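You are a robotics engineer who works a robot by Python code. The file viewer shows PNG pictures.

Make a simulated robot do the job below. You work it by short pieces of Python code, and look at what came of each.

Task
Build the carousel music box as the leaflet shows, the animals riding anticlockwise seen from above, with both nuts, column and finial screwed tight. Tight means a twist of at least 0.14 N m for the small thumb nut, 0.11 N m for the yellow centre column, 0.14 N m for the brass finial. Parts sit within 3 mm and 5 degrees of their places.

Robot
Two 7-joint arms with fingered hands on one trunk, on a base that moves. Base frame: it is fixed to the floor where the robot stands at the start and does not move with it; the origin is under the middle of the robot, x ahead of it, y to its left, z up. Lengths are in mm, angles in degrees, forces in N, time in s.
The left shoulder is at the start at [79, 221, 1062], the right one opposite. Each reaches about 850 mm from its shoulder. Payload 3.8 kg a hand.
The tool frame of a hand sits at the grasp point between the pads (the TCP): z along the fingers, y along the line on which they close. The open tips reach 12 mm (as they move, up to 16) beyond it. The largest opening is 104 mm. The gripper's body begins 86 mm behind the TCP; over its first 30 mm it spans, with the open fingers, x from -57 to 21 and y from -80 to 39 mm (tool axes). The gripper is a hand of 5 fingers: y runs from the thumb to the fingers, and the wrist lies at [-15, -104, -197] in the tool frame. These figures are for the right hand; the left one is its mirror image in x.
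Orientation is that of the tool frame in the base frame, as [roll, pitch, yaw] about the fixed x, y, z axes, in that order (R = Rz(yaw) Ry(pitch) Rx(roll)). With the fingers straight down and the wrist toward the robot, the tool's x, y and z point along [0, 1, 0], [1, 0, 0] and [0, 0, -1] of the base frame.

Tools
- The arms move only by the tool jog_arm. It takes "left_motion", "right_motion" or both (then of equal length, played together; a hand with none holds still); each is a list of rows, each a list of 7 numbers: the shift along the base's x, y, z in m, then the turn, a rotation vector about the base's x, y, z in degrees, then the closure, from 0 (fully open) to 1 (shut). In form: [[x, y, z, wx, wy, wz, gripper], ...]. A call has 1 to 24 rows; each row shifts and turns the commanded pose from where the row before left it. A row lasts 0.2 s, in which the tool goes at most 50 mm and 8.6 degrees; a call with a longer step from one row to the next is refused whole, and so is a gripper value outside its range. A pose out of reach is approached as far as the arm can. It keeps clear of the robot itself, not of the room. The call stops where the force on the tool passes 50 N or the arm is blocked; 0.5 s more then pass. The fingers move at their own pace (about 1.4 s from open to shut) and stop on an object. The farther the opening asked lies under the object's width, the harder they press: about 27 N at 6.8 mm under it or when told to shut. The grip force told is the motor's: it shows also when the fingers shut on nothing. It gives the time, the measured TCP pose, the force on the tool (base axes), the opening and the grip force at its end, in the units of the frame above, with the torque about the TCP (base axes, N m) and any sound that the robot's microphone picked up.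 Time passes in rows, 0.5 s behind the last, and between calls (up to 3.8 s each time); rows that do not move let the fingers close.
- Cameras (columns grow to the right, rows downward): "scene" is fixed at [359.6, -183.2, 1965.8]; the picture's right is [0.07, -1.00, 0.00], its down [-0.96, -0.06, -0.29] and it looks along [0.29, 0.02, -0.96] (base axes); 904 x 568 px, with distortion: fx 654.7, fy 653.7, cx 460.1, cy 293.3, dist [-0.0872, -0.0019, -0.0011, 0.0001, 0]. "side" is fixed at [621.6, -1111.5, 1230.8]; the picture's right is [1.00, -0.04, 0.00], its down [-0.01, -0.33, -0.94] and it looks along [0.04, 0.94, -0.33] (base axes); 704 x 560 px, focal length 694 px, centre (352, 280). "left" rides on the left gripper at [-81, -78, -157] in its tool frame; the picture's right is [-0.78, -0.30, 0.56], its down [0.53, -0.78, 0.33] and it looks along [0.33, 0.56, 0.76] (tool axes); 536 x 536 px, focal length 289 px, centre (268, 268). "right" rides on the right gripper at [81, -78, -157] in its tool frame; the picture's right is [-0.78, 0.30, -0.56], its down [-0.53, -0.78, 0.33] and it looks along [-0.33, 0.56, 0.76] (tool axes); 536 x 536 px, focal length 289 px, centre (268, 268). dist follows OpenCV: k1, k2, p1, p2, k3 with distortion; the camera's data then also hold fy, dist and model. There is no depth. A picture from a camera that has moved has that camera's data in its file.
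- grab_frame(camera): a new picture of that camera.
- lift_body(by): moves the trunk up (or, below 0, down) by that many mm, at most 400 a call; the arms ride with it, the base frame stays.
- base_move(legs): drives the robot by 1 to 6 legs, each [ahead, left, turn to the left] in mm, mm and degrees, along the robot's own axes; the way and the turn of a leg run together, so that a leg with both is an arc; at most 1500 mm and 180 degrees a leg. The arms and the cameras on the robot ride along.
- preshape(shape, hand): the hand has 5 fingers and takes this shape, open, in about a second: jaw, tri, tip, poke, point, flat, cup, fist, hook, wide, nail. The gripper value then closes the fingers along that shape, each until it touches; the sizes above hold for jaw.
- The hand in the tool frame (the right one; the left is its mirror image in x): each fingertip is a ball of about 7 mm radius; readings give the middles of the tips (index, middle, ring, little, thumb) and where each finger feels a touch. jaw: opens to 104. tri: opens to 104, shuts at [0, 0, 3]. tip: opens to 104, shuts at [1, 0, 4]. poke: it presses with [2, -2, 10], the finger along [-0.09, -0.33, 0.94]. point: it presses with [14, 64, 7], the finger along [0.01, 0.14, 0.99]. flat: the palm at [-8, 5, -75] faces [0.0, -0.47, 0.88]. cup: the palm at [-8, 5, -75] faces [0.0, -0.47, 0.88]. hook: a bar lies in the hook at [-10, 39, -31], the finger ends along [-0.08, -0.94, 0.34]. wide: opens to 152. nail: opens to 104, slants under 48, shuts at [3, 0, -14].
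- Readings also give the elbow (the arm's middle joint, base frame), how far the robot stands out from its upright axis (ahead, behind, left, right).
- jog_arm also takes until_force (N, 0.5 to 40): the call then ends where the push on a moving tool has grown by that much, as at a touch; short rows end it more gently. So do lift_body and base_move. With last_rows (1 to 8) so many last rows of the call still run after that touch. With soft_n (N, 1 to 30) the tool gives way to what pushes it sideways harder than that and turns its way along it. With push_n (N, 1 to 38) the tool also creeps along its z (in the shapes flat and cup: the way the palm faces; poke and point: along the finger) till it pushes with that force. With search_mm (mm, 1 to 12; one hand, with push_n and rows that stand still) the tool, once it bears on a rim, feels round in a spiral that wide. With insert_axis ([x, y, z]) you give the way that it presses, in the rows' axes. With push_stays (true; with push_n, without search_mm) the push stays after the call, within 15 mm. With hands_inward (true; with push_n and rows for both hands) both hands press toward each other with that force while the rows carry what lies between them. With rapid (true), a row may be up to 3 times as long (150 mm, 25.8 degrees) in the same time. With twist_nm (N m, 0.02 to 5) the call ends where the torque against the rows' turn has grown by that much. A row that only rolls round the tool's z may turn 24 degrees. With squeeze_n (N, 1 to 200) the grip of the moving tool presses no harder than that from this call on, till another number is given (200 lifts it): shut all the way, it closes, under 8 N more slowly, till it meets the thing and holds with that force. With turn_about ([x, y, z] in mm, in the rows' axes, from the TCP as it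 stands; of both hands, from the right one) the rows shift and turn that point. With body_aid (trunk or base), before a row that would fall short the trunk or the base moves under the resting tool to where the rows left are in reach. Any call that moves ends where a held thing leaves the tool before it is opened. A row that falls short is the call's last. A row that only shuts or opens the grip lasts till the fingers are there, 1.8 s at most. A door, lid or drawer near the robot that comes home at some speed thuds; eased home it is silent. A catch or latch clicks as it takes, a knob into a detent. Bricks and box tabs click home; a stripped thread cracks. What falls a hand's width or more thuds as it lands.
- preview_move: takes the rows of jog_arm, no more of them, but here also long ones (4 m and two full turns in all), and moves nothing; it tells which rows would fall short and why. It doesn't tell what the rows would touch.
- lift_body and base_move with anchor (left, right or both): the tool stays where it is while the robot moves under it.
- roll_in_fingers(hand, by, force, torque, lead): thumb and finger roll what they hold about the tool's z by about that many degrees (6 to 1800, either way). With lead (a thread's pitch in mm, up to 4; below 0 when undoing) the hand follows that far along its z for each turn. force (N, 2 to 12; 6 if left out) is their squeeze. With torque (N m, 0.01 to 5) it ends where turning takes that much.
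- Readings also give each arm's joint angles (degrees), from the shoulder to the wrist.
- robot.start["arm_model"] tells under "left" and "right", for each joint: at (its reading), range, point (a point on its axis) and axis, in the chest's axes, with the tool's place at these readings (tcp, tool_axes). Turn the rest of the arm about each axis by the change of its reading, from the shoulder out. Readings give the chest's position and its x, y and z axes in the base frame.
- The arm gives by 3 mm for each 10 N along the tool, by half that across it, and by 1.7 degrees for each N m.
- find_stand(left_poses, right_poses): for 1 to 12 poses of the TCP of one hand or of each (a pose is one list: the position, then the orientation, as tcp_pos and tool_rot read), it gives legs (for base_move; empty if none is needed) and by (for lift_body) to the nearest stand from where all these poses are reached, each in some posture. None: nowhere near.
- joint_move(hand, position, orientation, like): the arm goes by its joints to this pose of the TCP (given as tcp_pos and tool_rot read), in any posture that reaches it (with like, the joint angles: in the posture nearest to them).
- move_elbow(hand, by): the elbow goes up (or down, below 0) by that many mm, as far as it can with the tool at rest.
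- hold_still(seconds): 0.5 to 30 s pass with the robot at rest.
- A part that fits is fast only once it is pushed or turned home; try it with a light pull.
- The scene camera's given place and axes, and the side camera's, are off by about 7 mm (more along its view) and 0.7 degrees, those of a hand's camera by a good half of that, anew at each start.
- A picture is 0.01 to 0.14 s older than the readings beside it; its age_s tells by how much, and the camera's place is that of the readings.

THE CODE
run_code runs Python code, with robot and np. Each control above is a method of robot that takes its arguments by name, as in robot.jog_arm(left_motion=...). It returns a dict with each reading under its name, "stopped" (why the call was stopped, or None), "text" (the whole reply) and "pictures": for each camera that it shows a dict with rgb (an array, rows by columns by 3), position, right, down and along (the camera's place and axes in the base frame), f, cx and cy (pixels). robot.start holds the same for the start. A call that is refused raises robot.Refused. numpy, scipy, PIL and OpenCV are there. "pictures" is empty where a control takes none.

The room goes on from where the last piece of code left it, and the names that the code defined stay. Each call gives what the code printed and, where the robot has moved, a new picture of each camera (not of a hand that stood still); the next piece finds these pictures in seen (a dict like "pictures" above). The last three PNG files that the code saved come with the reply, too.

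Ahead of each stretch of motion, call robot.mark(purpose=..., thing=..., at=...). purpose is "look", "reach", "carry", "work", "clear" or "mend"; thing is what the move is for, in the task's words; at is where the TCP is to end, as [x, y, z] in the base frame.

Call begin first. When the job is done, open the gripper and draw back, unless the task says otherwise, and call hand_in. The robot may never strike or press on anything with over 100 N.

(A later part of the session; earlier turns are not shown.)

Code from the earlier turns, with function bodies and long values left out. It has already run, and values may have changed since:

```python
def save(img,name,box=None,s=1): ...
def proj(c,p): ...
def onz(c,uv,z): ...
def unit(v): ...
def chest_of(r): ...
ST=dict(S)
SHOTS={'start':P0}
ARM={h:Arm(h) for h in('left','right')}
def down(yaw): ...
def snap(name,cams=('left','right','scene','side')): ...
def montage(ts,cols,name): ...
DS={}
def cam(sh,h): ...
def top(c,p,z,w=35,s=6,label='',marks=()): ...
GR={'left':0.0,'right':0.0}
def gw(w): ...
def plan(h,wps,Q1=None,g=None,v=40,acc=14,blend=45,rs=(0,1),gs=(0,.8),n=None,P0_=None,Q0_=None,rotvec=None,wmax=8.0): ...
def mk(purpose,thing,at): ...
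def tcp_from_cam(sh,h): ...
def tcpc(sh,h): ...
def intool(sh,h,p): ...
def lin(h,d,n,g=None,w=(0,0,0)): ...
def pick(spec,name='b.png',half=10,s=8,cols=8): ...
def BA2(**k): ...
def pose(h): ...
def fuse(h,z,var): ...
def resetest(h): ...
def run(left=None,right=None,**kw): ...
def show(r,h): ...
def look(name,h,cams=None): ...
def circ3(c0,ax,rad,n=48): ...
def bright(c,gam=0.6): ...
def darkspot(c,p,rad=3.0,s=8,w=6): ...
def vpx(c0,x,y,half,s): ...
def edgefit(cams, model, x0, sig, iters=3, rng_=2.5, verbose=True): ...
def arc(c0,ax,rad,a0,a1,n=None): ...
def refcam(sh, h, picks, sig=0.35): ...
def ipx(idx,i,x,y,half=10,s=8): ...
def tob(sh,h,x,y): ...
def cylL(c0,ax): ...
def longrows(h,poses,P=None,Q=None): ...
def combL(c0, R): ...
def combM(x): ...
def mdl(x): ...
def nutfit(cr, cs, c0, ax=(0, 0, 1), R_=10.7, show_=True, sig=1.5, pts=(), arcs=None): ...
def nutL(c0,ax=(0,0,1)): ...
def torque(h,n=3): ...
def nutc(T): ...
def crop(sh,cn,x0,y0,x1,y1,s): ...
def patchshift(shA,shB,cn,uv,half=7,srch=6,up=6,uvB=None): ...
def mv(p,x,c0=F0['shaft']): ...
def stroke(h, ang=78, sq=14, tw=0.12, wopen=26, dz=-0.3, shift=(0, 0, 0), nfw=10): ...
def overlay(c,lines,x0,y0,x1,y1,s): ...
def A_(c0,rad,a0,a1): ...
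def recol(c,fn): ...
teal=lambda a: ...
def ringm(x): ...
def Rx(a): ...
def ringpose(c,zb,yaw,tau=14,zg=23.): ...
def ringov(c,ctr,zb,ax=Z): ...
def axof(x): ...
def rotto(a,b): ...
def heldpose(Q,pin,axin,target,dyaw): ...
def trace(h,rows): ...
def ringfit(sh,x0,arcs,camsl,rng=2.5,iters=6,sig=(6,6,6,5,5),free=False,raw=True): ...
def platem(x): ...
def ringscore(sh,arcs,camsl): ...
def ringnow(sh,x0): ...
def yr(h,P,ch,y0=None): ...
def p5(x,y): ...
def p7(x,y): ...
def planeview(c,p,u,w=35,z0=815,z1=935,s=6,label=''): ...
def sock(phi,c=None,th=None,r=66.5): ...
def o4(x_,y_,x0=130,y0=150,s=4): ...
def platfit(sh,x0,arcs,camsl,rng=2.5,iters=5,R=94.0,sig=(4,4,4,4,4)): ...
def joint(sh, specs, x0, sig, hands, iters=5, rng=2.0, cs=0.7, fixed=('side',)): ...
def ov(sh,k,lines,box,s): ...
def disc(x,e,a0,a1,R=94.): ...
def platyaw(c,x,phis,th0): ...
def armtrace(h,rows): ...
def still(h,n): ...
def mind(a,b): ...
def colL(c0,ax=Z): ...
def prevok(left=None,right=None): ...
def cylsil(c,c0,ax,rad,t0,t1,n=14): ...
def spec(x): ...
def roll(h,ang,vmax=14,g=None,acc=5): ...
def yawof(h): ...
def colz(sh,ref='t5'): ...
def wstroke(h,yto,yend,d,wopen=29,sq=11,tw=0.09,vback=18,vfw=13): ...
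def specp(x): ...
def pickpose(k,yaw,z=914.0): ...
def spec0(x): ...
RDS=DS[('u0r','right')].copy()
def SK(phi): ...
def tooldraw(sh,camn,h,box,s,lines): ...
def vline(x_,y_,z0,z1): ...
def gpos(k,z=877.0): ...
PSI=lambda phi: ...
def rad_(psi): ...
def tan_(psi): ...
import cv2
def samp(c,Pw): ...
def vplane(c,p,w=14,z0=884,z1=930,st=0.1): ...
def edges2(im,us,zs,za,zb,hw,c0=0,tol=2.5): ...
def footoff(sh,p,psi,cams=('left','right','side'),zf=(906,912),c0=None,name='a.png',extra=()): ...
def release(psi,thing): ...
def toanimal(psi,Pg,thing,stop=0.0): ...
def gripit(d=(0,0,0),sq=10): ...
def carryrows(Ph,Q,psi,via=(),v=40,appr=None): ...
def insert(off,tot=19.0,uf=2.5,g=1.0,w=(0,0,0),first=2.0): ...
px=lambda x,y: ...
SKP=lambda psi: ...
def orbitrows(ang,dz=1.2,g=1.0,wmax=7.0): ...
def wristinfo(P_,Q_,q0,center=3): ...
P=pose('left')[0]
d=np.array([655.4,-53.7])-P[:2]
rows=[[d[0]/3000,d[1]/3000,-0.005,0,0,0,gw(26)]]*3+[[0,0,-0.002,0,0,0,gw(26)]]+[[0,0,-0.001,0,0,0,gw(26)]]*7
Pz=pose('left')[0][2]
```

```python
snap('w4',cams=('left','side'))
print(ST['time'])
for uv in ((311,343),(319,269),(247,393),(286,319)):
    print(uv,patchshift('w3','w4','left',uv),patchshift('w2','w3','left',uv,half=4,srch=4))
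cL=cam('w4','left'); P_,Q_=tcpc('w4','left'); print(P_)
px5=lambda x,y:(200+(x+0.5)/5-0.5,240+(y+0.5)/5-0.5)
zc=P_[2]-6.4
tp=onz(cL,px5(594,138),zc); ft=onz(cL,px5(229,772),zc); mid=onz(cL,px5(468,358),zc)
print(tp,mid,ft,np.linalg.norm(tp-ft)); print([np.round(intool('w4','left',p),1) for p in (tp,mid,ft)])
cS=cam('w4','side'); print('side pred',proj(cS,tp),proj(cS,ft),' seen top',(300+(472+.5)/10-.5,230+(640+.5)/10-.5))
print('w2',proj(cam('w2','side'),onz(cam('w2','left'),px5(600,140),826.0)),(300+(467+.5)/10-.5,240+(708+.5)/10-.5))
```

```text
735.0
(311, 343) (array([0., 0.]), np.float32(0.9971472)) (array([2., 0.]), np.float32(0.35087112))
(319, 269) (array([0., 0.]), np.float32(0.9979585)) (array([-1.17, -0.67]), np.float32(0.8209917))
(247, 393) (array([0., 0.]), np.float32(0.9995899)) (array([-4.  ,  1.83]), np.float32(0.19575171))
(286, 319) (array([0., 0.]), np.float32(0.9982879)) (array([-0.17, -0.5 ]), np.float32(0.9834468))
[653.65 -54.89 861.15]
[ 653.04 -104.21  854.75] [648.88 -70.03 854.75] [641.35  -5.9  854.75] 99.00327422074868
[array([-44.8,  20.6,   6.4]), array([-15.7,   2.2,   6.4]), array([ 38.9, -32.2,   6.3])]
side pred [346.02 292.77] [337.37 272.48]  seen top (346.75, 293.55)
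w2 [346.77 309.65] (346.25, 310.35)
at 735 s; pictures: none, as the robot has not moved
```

```python
UPt=unit(np.array([-0.846,0.534,-0.006])); LFt=np.array([0,0,1.]); HDt=unit(np.cross(LFt,UPt)); LFt=np.cross(UPt,HDt)
FT=np.array([38.9,-32.2,6.6])
psi=83.9
def Qfor(psi,UPt,HDt):
    Bt=np.c_[HDt,np.cross(UPt,HDt),UPt]; Bw=np.c_[tan_(psi),-rad_(psi),[0,0,1]]
    return Bw@Bt.T
Q=Qfor(psi,UPt,HDt); print(np.round(Q,2),HDt)
Ph=SKP(psi)+[0.6,0,22.0]-Q@FT
P=pose('left')[0]
wps=[P+[3,-15,50],np.array([680,-250,985.]),Ph+rad_(psi)*70+[0,0,14],Ph]
rows=plan('left',wps,Q,v=30,acc=6,rs=(0.05,0.85),wmax=7)
print(Ph,len(rows),prevok(left=rows))
tr=trace('left',rows)
for p_,q_ in tr: print(np.round(p_),'wrist',np.round(p_+q_@np.array([15,-104,-197.])),'foot',np.round(p_+q_@FT))
pv=robot.preview_move(left_motion=[list(map(float,r_)) for r_ in rows]); print(pv['text'][:600]); print([k for k in pv])
```

```text
[[ 0.53  0.84 -0.11]
 [-0.05 -0.09 -0.99]
 [-0.85  0.53 -0.01]] [-0.53 -0.85  0.  ]
[ 702.92 -498.35  970.52] 21 True
[656. -56. 866.] wrist [ 567.    3. 1062.] foot [643.  -7. 859.]
[656. -59. 877.] wrist [ 568.   -0. 1073.] foot [644. -10. 870.]
[657. -66. 893.] wrist [ 569.    1. 1087.] foot [645. -17. 884.]
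[660. -81. 910.] wrist [ 572.    5. 1097.] foot [648. -33. 897.]
[ 663. -106.  925.] wrist [ 577.    2. 1101.] foot [652. -60. 907.]
[ 666. -132.  936.] wrist [ 581.   -4. 1099.] foot [656. -89. 913.]
[ 669. -159.  947.] wrist [ 586.  -12. 1094.] foot [ 659. -118.  919.]
[ 672. -186.  959.] wrist [ 591.  -22. 1087.] foot [ 663. -148.  925.]
[ 676. -213.  970.] wrist [ 597.  -34. 1078.] foot [ 667. -179.  932.]
[ 679. -240.  978.] wrist [ 603.  -49. 1066.] foot [ 671. -211.  937.]
[ 683. -269.  983.] wrist [ 610.  -68. 1048.] foot [ 675. -244.  939.]
[ 688. -297.  985.] wrist [ 617.  -90. 1026.] foot [ 680. -278.  938.]
[ 693. -326.  985.] wrist [ 625. -114. 1002.] foot [ 686. -312.  936.]
[ 698. -355.  985.] wrist [ 632. -141.  977.] foot [ 691. -346.  935.]
[ 703. -383.  985.] wrist [ 640. -172.  953.] foot [ 696. -381.  934.]
[ 706. -412.  984.] wrist [ 647. -205.  927.] foot [ 699. -415.  933.]
[ 708. -441.  981.] wrist [ 649. -236.  914.] foot [ 700. -447.  931.]
[ 706. -464.  977.] wrist [ 648. -259.  910.] foot [ 699. -470.  927.]
[ 705. -481.  974.] wrist [ 646. -277.  907.] foot [ 698. -487.  924.]
[ 704. -493.  972.] wrist [ 645. -288.  905.] foot [ 696. -498.  922.]
[ 703. -498.  971.] wrist [ 644. -294.  904.] foot [ 696. -504.  920.]
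every row is in reach
left fingertips at the last pose, as now bent (base frame): [[707.0, -502.0, 983.0], [716.0, -503.0, 968.0], [719.0, -434.0, 947.0], [726.0, -428.0, 937.0], [689.0, -499.0, 961.0]]
['stopped', 'text', 'every row is in reach', 'left fingertips at the last pose, as now bent (base frame)', 'pictures']
at 735 s; pictures: scene, side
```

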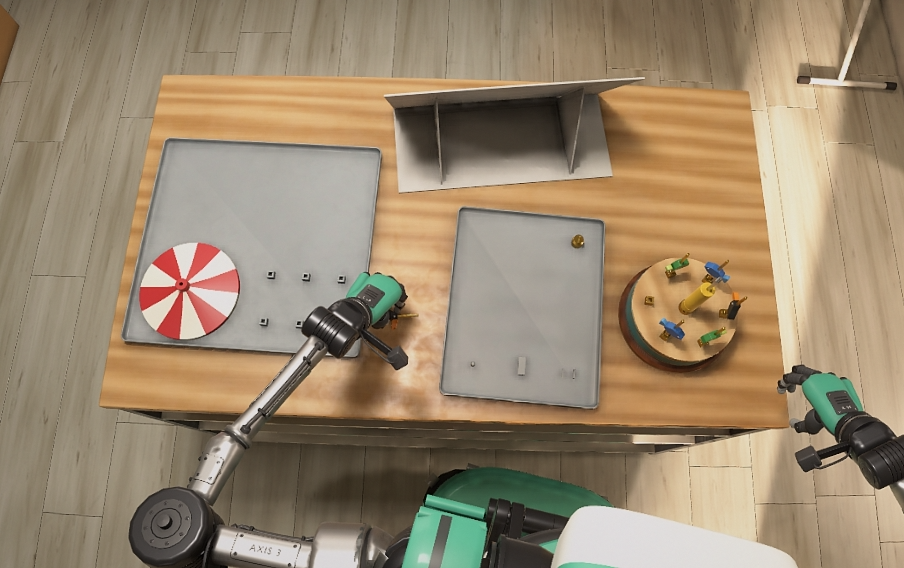

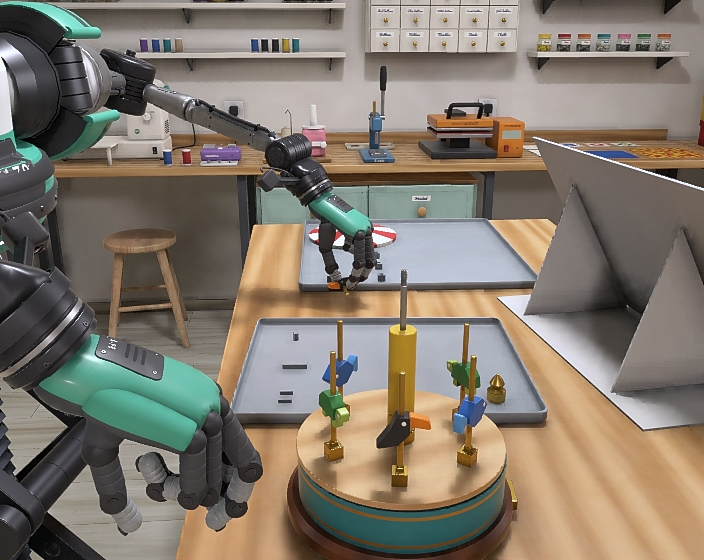

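```python
mk('carry','toucan',Ph-[0,0,33.5])
r=run(left=rows)
look('w5','left',cams=('left','right','side','scene')); DS[('w5','right')]=RDS.copy()
save(crop('w5','left',200,240,400,440,5),'a.png')
save(crop('w5','right',40,0,280,200,5),'b.png')
save(crop('w5','side',280,250,520,530,4),'c.png')
```

```text
t741.7 left [703.1, -497.7, 969.5] [91.0, 58.1, -5.4] F [-0.2, 0.4, 0.1] M [-0.03, 0.0, -0.01] w 10.3 g 7.9 | stop: None
   tips [-8.6, 9.1, 3.9] [8.9, 10.8, 4.5] [-0.1, -15.8, 3.1] q [20.1, 14.4, -25.3, 88.1, 136.1, -32.1, -48.1] elb [365.4, -113.1, 905.9]
   * left_touch : [[-9.4, 6.0, 4.0], [9.3, 5.8, 4.3], None, None, [-0.6, -12.3, 3.4]]
   est [ 703.08 -497.77  969.61] 0.84
at 742 s; pictures: scene, left, side, a.png, b.png, c.png
```

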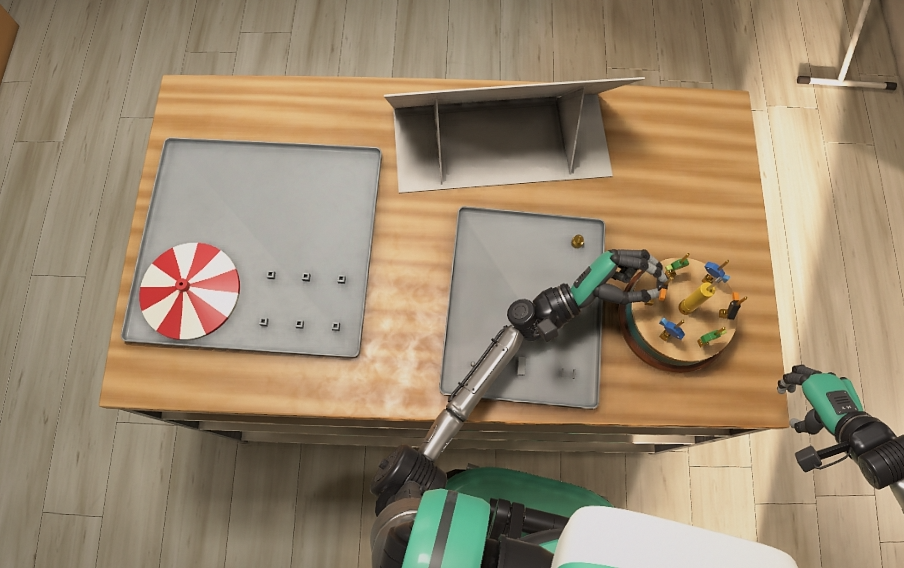

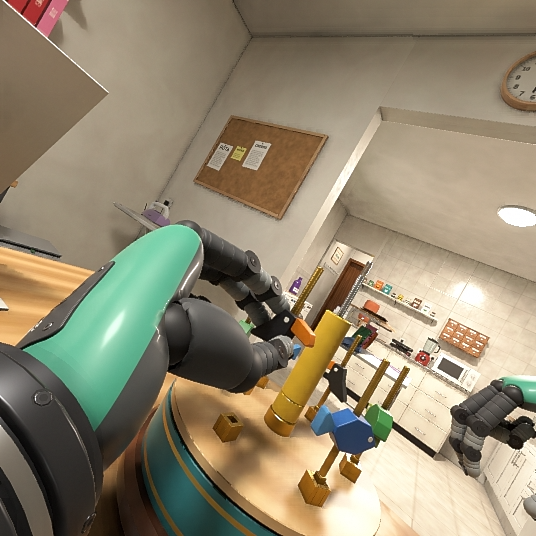

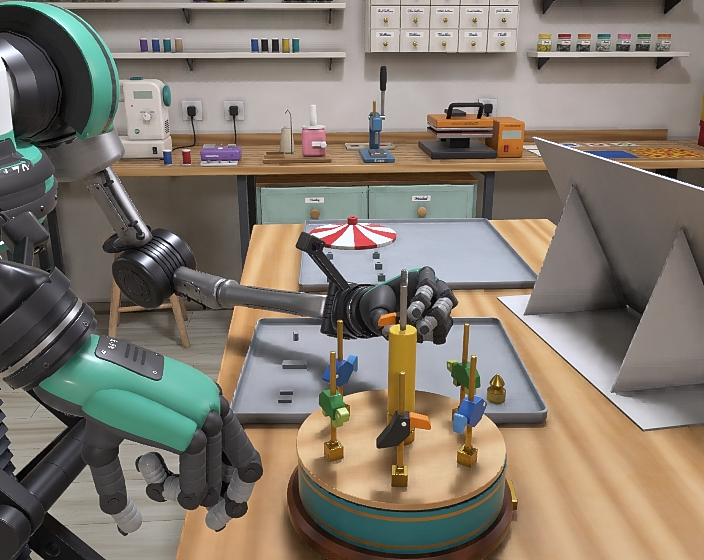

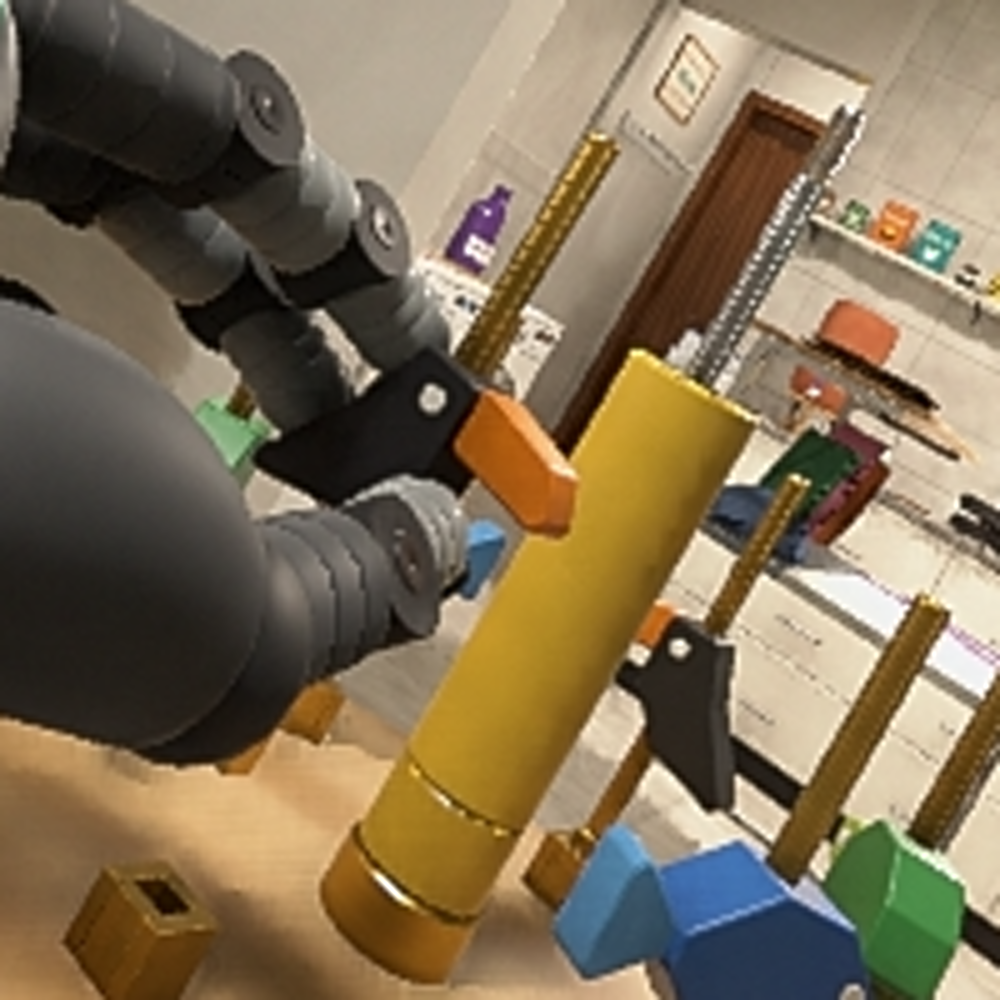

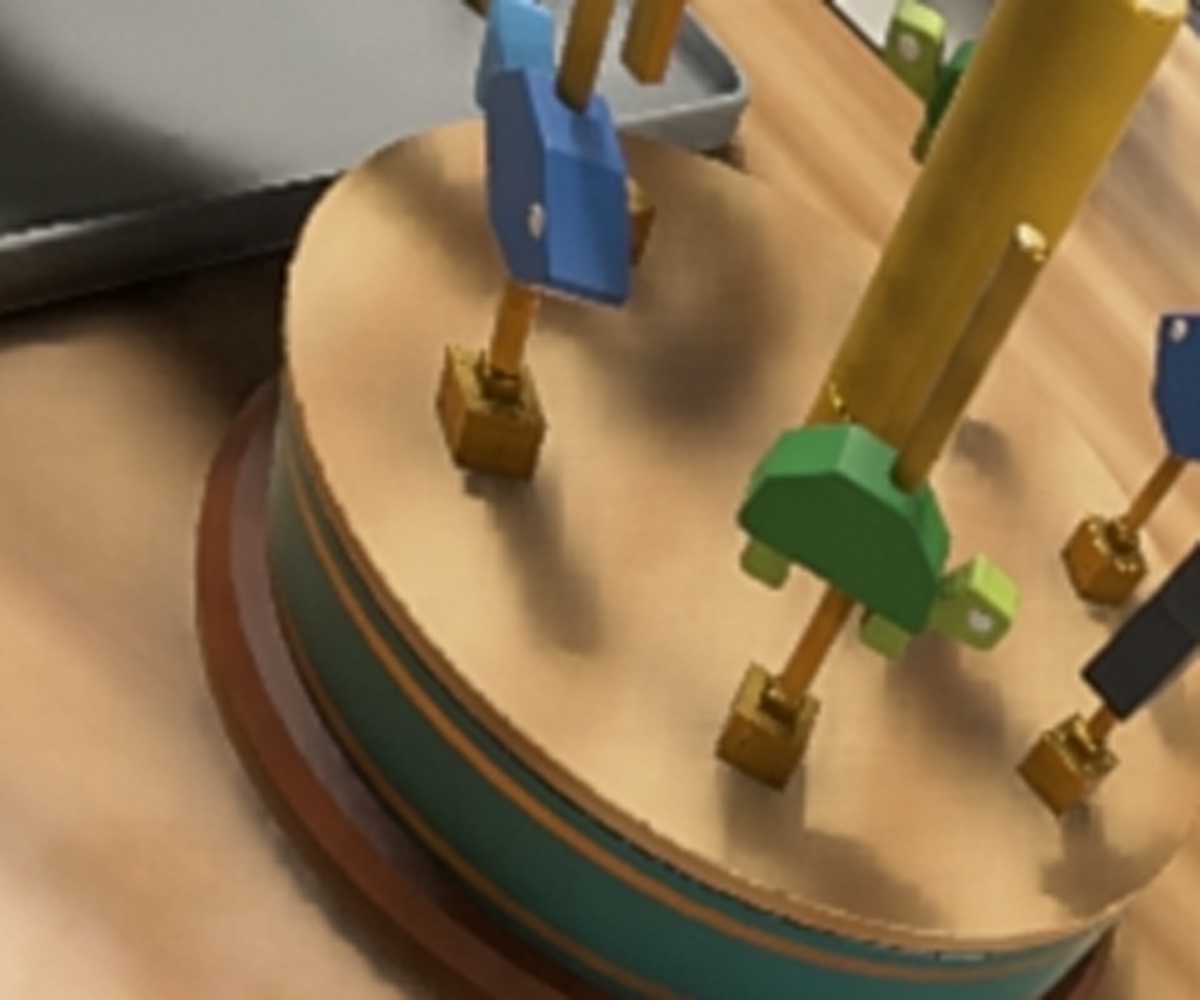

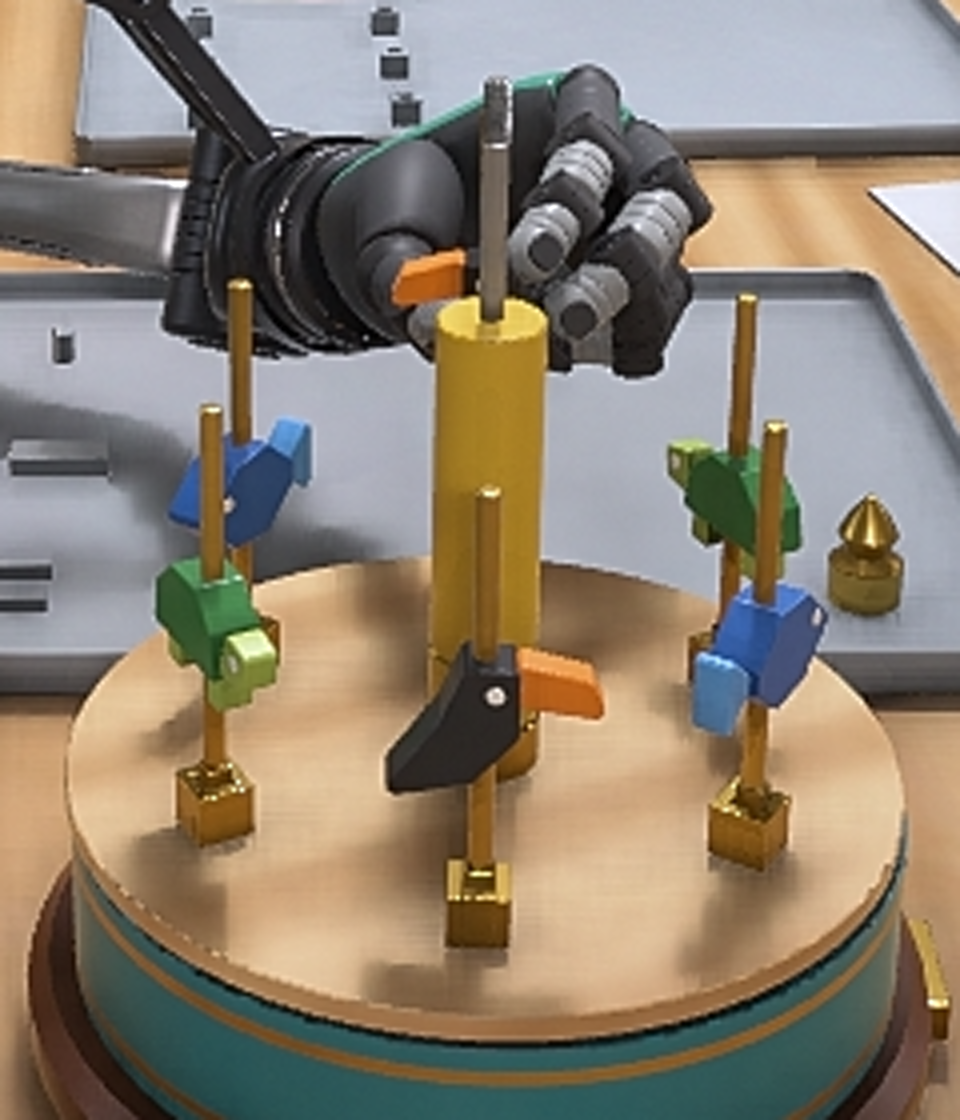

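```python
P_,Q_=tcpc('w5','left'); q=np.array(ST['left_joint angles'])
q_,e,pts=ARM['left'].ik(P_,Q_,chest_of(ST),q,it=30,center=0); print(np.round(q_),np.round(pts))
w=P_+Q_@np.array([15,-104,-197.]); fa=unit(pts[5]-pts[4]); ha=Q_@np.array([0,0.602,0.799]); ax=unit(np.cross(fa,ha)); ax*=np.sign(ax[2]); print(w,ax)
def cylw(w,ax,R=24,L=35): return [circ3(w+ax*L,ax,R),circ3(w-ax*L,ax,R)]
ts=[]
for sh,k in (('w5','side'),('w5','scene')):
    c=cam(sh,k); uv=proj(c,w); ts.append(overlay(c,cylw(w,ax),int(uv[0])-50,int(uv[1])-50,int(uv[0])+50,int(uv[1])+50,8))
montage(ts,2,'a.png')
ts=[]
for sh in ('vi','vk'):
    st=SHOTS[sh]['st']; P2,Q2=tcpc(sh,'left'); q2,e2,p2=ARM['left'].ik(P2,Q2,chest_of(st),np.array(st['left_joint angles']),it=30,center=0)
    w2=P2+Q2@np.array([15,-104,-197.]); a2=unit(np.cross(unit(p2[5]-p2[4]),Q2@np.array([0,0.602,0.799])))
    c=cam(sh,'side'); uv=proj(c,w2); ts.append(overlay(c,cylw(w2,a2),int(uv[0])-80,int(uv[1])-80,int(uv[0])+80,int(uv[1])+80,5))
montage(ts,2,'b.png')
def vp(sh,k,p,z0=884,z1=940,w=14,psi=psi):
    im,us,zs,u=vplane(cam(sh,k),p,w=w,z0=z0,z1=z1); t=cv2.resize(np.clip(im,0,255).astype(np.uint8),None,fx=1.6,fy=1.6)
    for z in range(int(z0/5+1)*5,int(z1)+1,5): y=int((z1-z)*16); cv2.line(t,(0,y),(10,y),(255,0,255),1); cv2.putText(t,str(z),(12,y+4),0,0.4,(255,0,255))
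    for x in range(-10,11,5): X=int((x+w)*16); cv2.line(t,(X,0),(X,t.shape[0] if x==0 else 14),(0,255,255),1)
    print(k,'u',np.round(u[:2],3)); return t
montage([vp('w5',k,SKP(psi)) for k in ('left','right')],2,'c.png')
```

```text
[ 20.  14. -25.  88. 136. -32. -48.] [[ 251. -226. 1175.]
 [ 263. -158. 1175.]
 [ 287. -140. 1093.]
 [ 367. -115.  904.]
 [ 461. -168.  885.]
 [ 645. -292.  903.]
 [ 668. -339.  920.]]
[ 645.15 -292.75  903.02] [0.2  0.42 0.89]
left u [-0.9  -0.43]
right u [ 0.5  -0.87]
at 742 s; pictures: a.png, b.png, c.png
```

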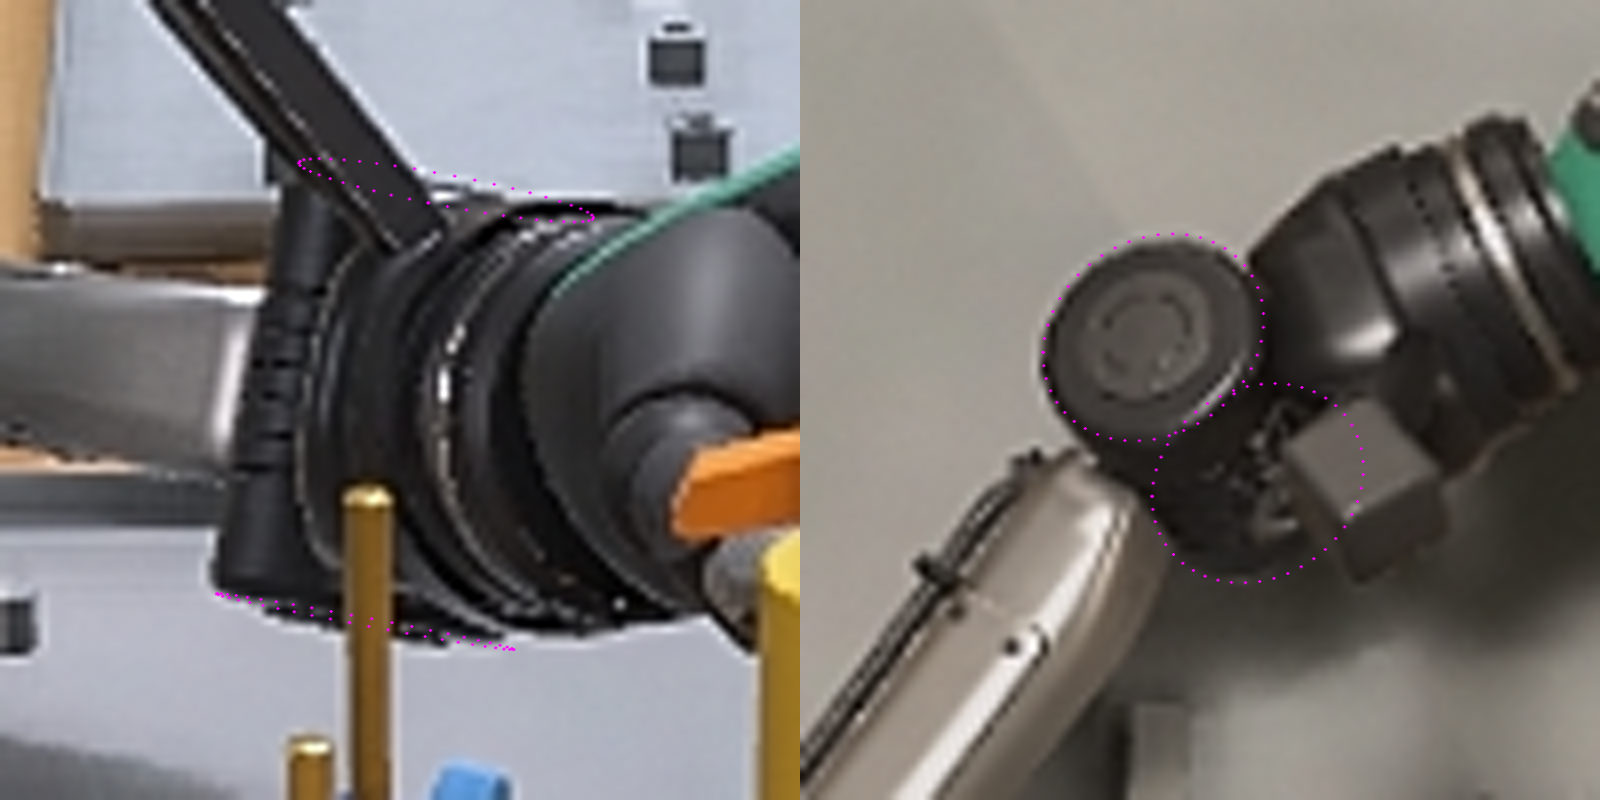

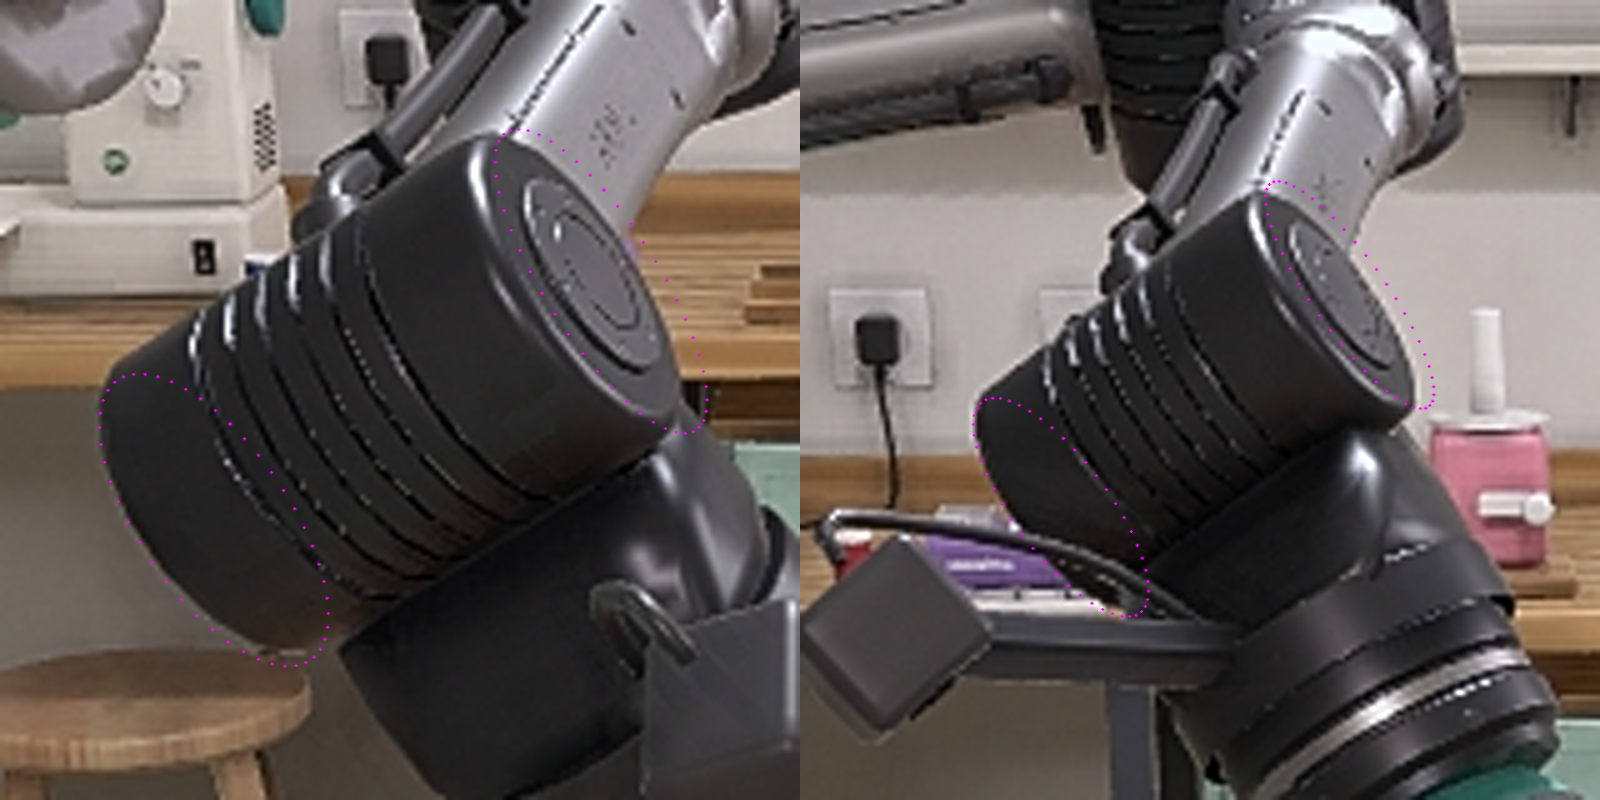

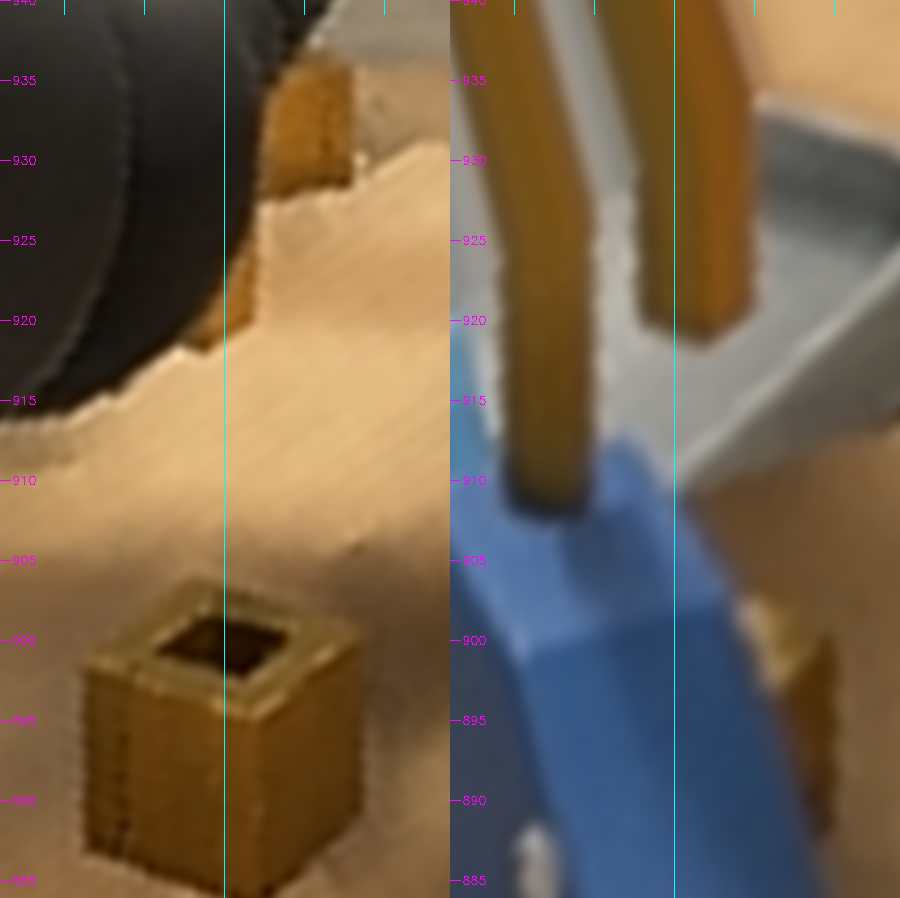

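```python
z0=pose('left')[0][2]
rows=[[-1.5/3000,-0.7/3000,-d/1000,0,0,0,1.0] for d in (3,5,5)]+[[0,0,-d/1000,0,0,0,1.0] for d in (3.5,2.5,2,2,2,2,1.5,1.5)]
r=run(left=rows,until_force=3.0)
look('w6','left',cams=('left','right','side','scene')); DS[('w6','right')]=RDS.copy()
print('dz',pose('left')[0][2]-z0)
montage([vp('w6',k,SKP(psi)) for k in ('left','right')],2,'c.png')
save(crop('w6','left',200,240,400,440,5),'a.png')
save(crop('w6','side',200,230,480,430,4),'b.png')
```

```text
t744.2 left [702.3, -497.3, 941.9] [91.0, 58.1, -5.4] F [-0.8, 0.2, -0.8] M [0.01, -0.03, -0.01] w 10.3 g 8.0 | stop: None
   tips [-8.6, 9.1, 3.9] [8.9, 10.8, 4.5] [-0.1, -15.8, 3.1] q [19.1, 12.1, -24.2, 83.3, 137.5, -36.0, -52.9] elb [361.6, -124.3, 901.2]
   * left_touch : [[-9.5, 5.3, 4.3], [8.8, 5.9, 3.7], None, None, [-1.1, -11.0, 2.4]]
   est [ 701.62 -498.26  940.11] 0.53
dz -28.93461878087203
left u [-0.9  -0.43]
right u [ 0.5  -0.87]
at 744 s; pictures: scene, left, side, c.png, a.png, b.png
```

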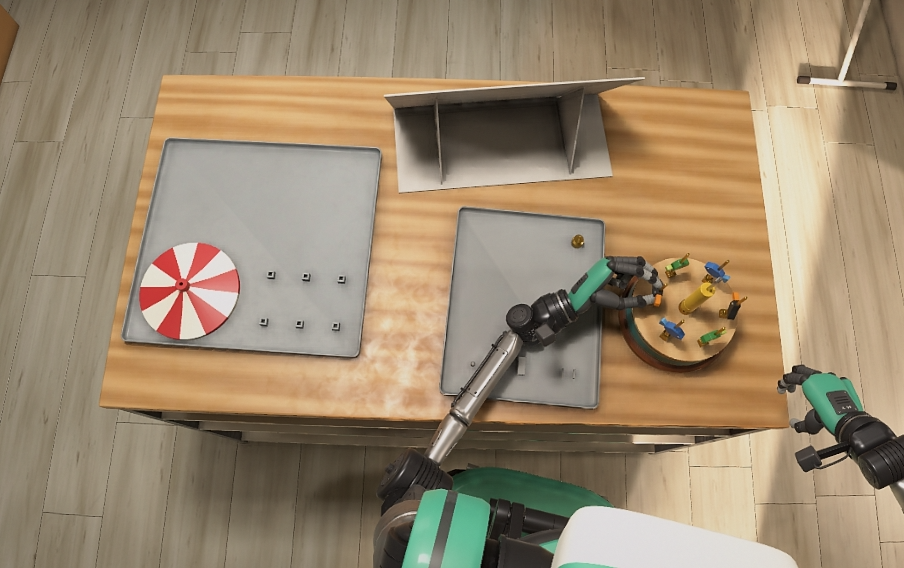

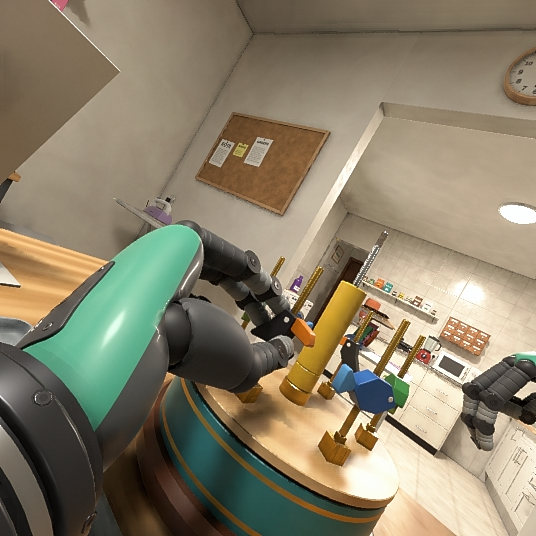

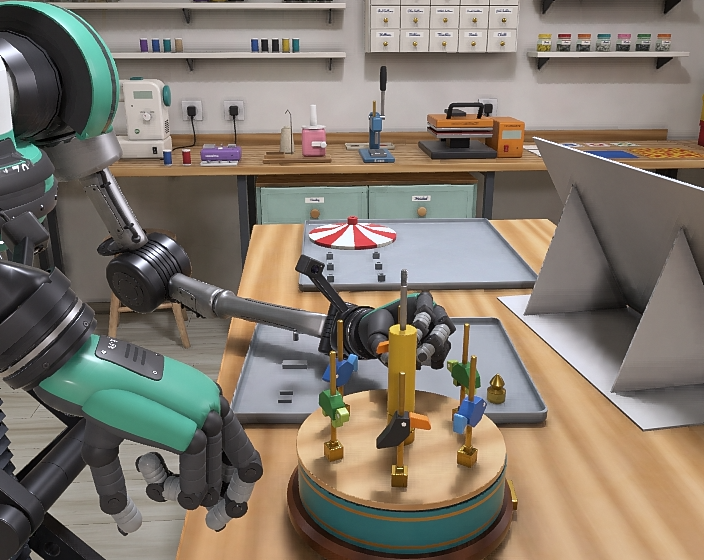

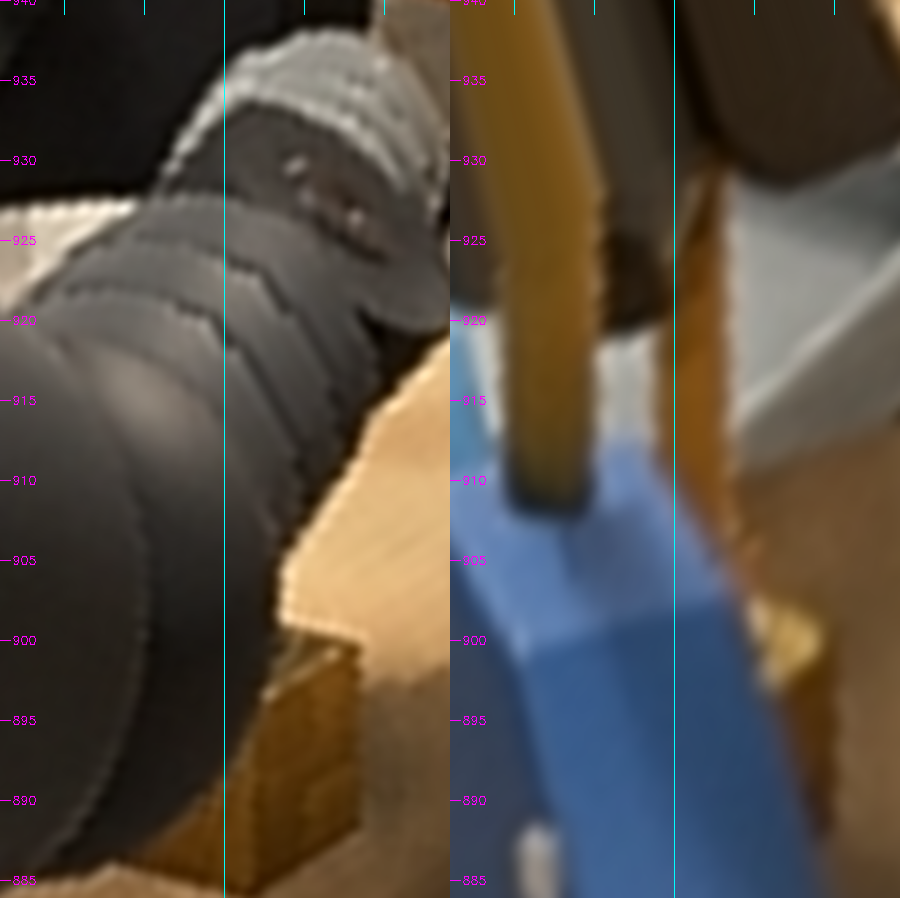

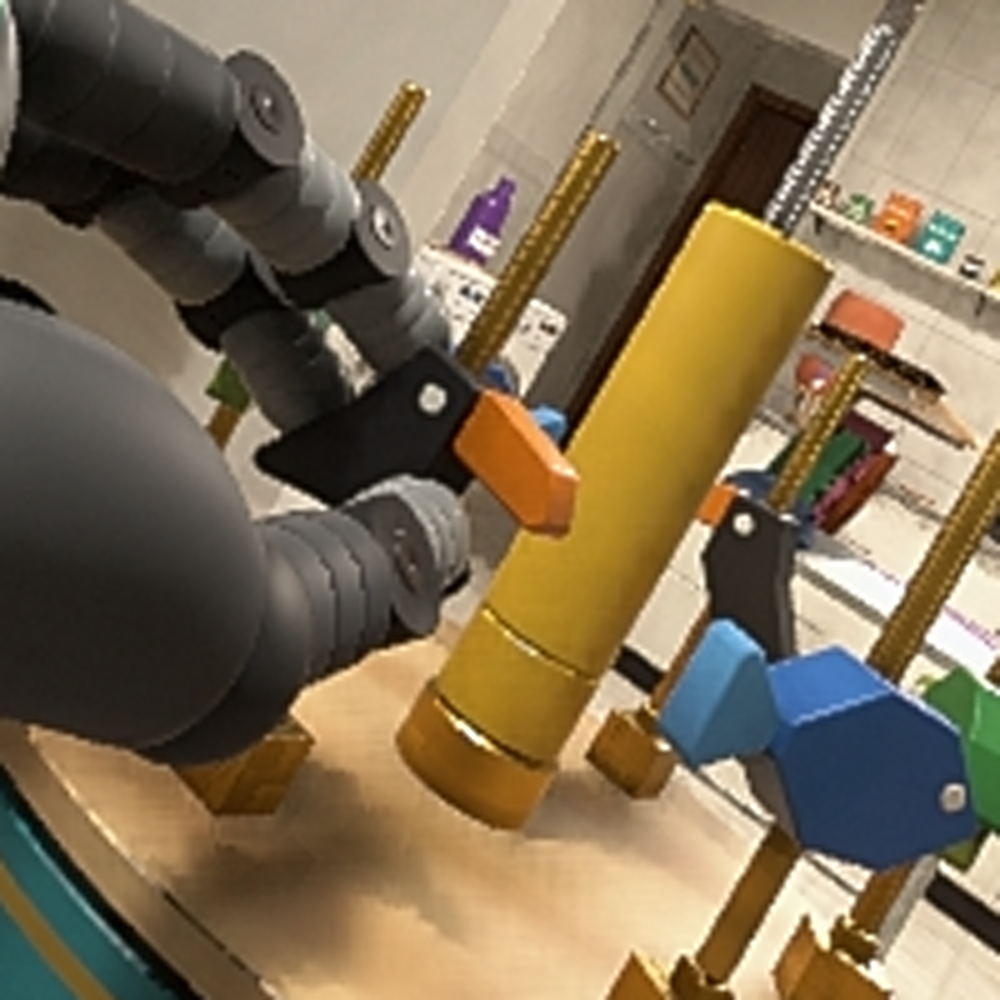

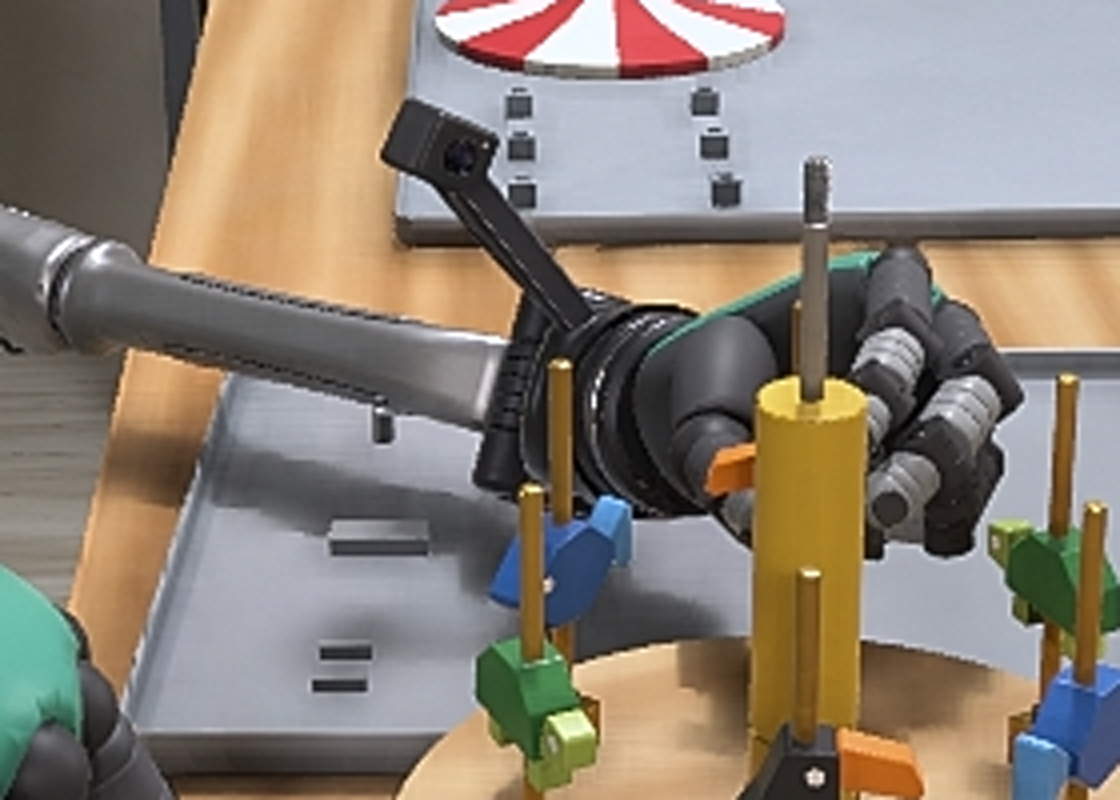

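```python
P=pose('left')[0]
mk('clear','toucan',P+rad_(psi)*60+[0,0,20])
r=run(left=[[0,0,0,0,0,0,gw(26)]]); GR['left']=gw(26)
look('w7','left',cams=('left','right','side','scene')); DS[('w7','right')]=RDS.copy()
save(crop('w7','left',200,240,400,440,5),'a.png')
Pc=np.array([680.5,326.4,863.5]); Qc=down(145)
P=pose('left')[0]
wps=[P+rad_(psi)*30+[0,0,1],P+rad_(psi)*90+[0,0,30],np.array([700,-200,1000.]),np.array([685,180,985.]),Pc+[0,-15,80],Pc+[0,0,38]]
for v in (44,):
    rows=plan('left',wps,Qc,g=gw(40),v=v,acc=8,rs=(0.12,0.93),gs=(0.3,0.6),wmax=8.4)
print(len(rows),prevok(left=rows))
for p_,q_ in trace('left',rows): print(np.round(p_),'wrist',np.round(p_+q_@np.array([15,-104,-197.])))
```

```text
t745.7 left [701.8, -497.3, 940.8] [91.0, 58.1, -5.4] F [0.3, 0.4, -0.2] M [-0.01, 0.01, 0.0] w 23.8 g 0.0 | stop: None
   tips [-7.9, 19.2, 3.8] [9.3, 19.7, 3.8] [0.3, -21.6, 4.2] q [19.0, 12.1, -24.2, 83.4, 137.5, -36.0, -53.0] elb [359.2, -122.0, 901.3]
   * left_mean force : [0.05, 0.06, -0.13]
   est [ 701.7  -498.57  940.21] 0.46
25 True
[ 702. -491.  941.] wrist [ 644. -286.  875.]
[ 704. -476.  942.] wrist [ 645. -271.  876.]
[ 706. -454.  949.] wrist [ 648. -249.  883.]
[ 709. -426.  962.] wrist [ 650. -221.  896.]
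[ 709. -389.  972.] wrist [ 646. -184.  912.]
[ 708. -348.  979.] wrist [ 625. -144.  940.]
[ 706. -306.  985.] wrist [ 606. -107.  968.]
[ 703. -264.  991.] wrist [588. -73. 996.]
[ 701. -222.  996.] wrist [ 573.  -41. 1024.]
[ 699. -180.  999.] wrist [ 561.  -12. 1049.]
[ 698. -138.  998.] wrist [ 551.   14. 1070.]
[696. -96. 996.] wrist [ 544.   38. 1090.]
[694. -53. 994.] wrist [ 540.   61. 1108.]
[693. -11. 993.] wrist [ 539.   82. 1125.]
[691.  31. 991.] wrist [ 540.  101. 1140.]
[689.  73. 989.] wrist [ 545.  120. 1153.]
[688. 115. 988.] wrist [ 552.  138. 1163.]
[686. 157. 985.] wrist [ 561.  156. 1170.]
[684. 199. 978.] wrist [ 573.  174. 1170.]
[683. 240. 966.] wrist [ 588.  191. 1162.]
[682. 276. 954.] wrist [ 603.  208. 1152.]
[681. 303. 940.] wrist [ 609.  227. 1137.]
[681. 318. 923.] wrist [ 609.  242. 1120.]
[680. 324. 909.] wrist [ 609.  247. 1106.]
[680. 326. 902.] wrist [ 609.  250. 1098.]
at 746 s; pictures: scene, left, side, a.png
```

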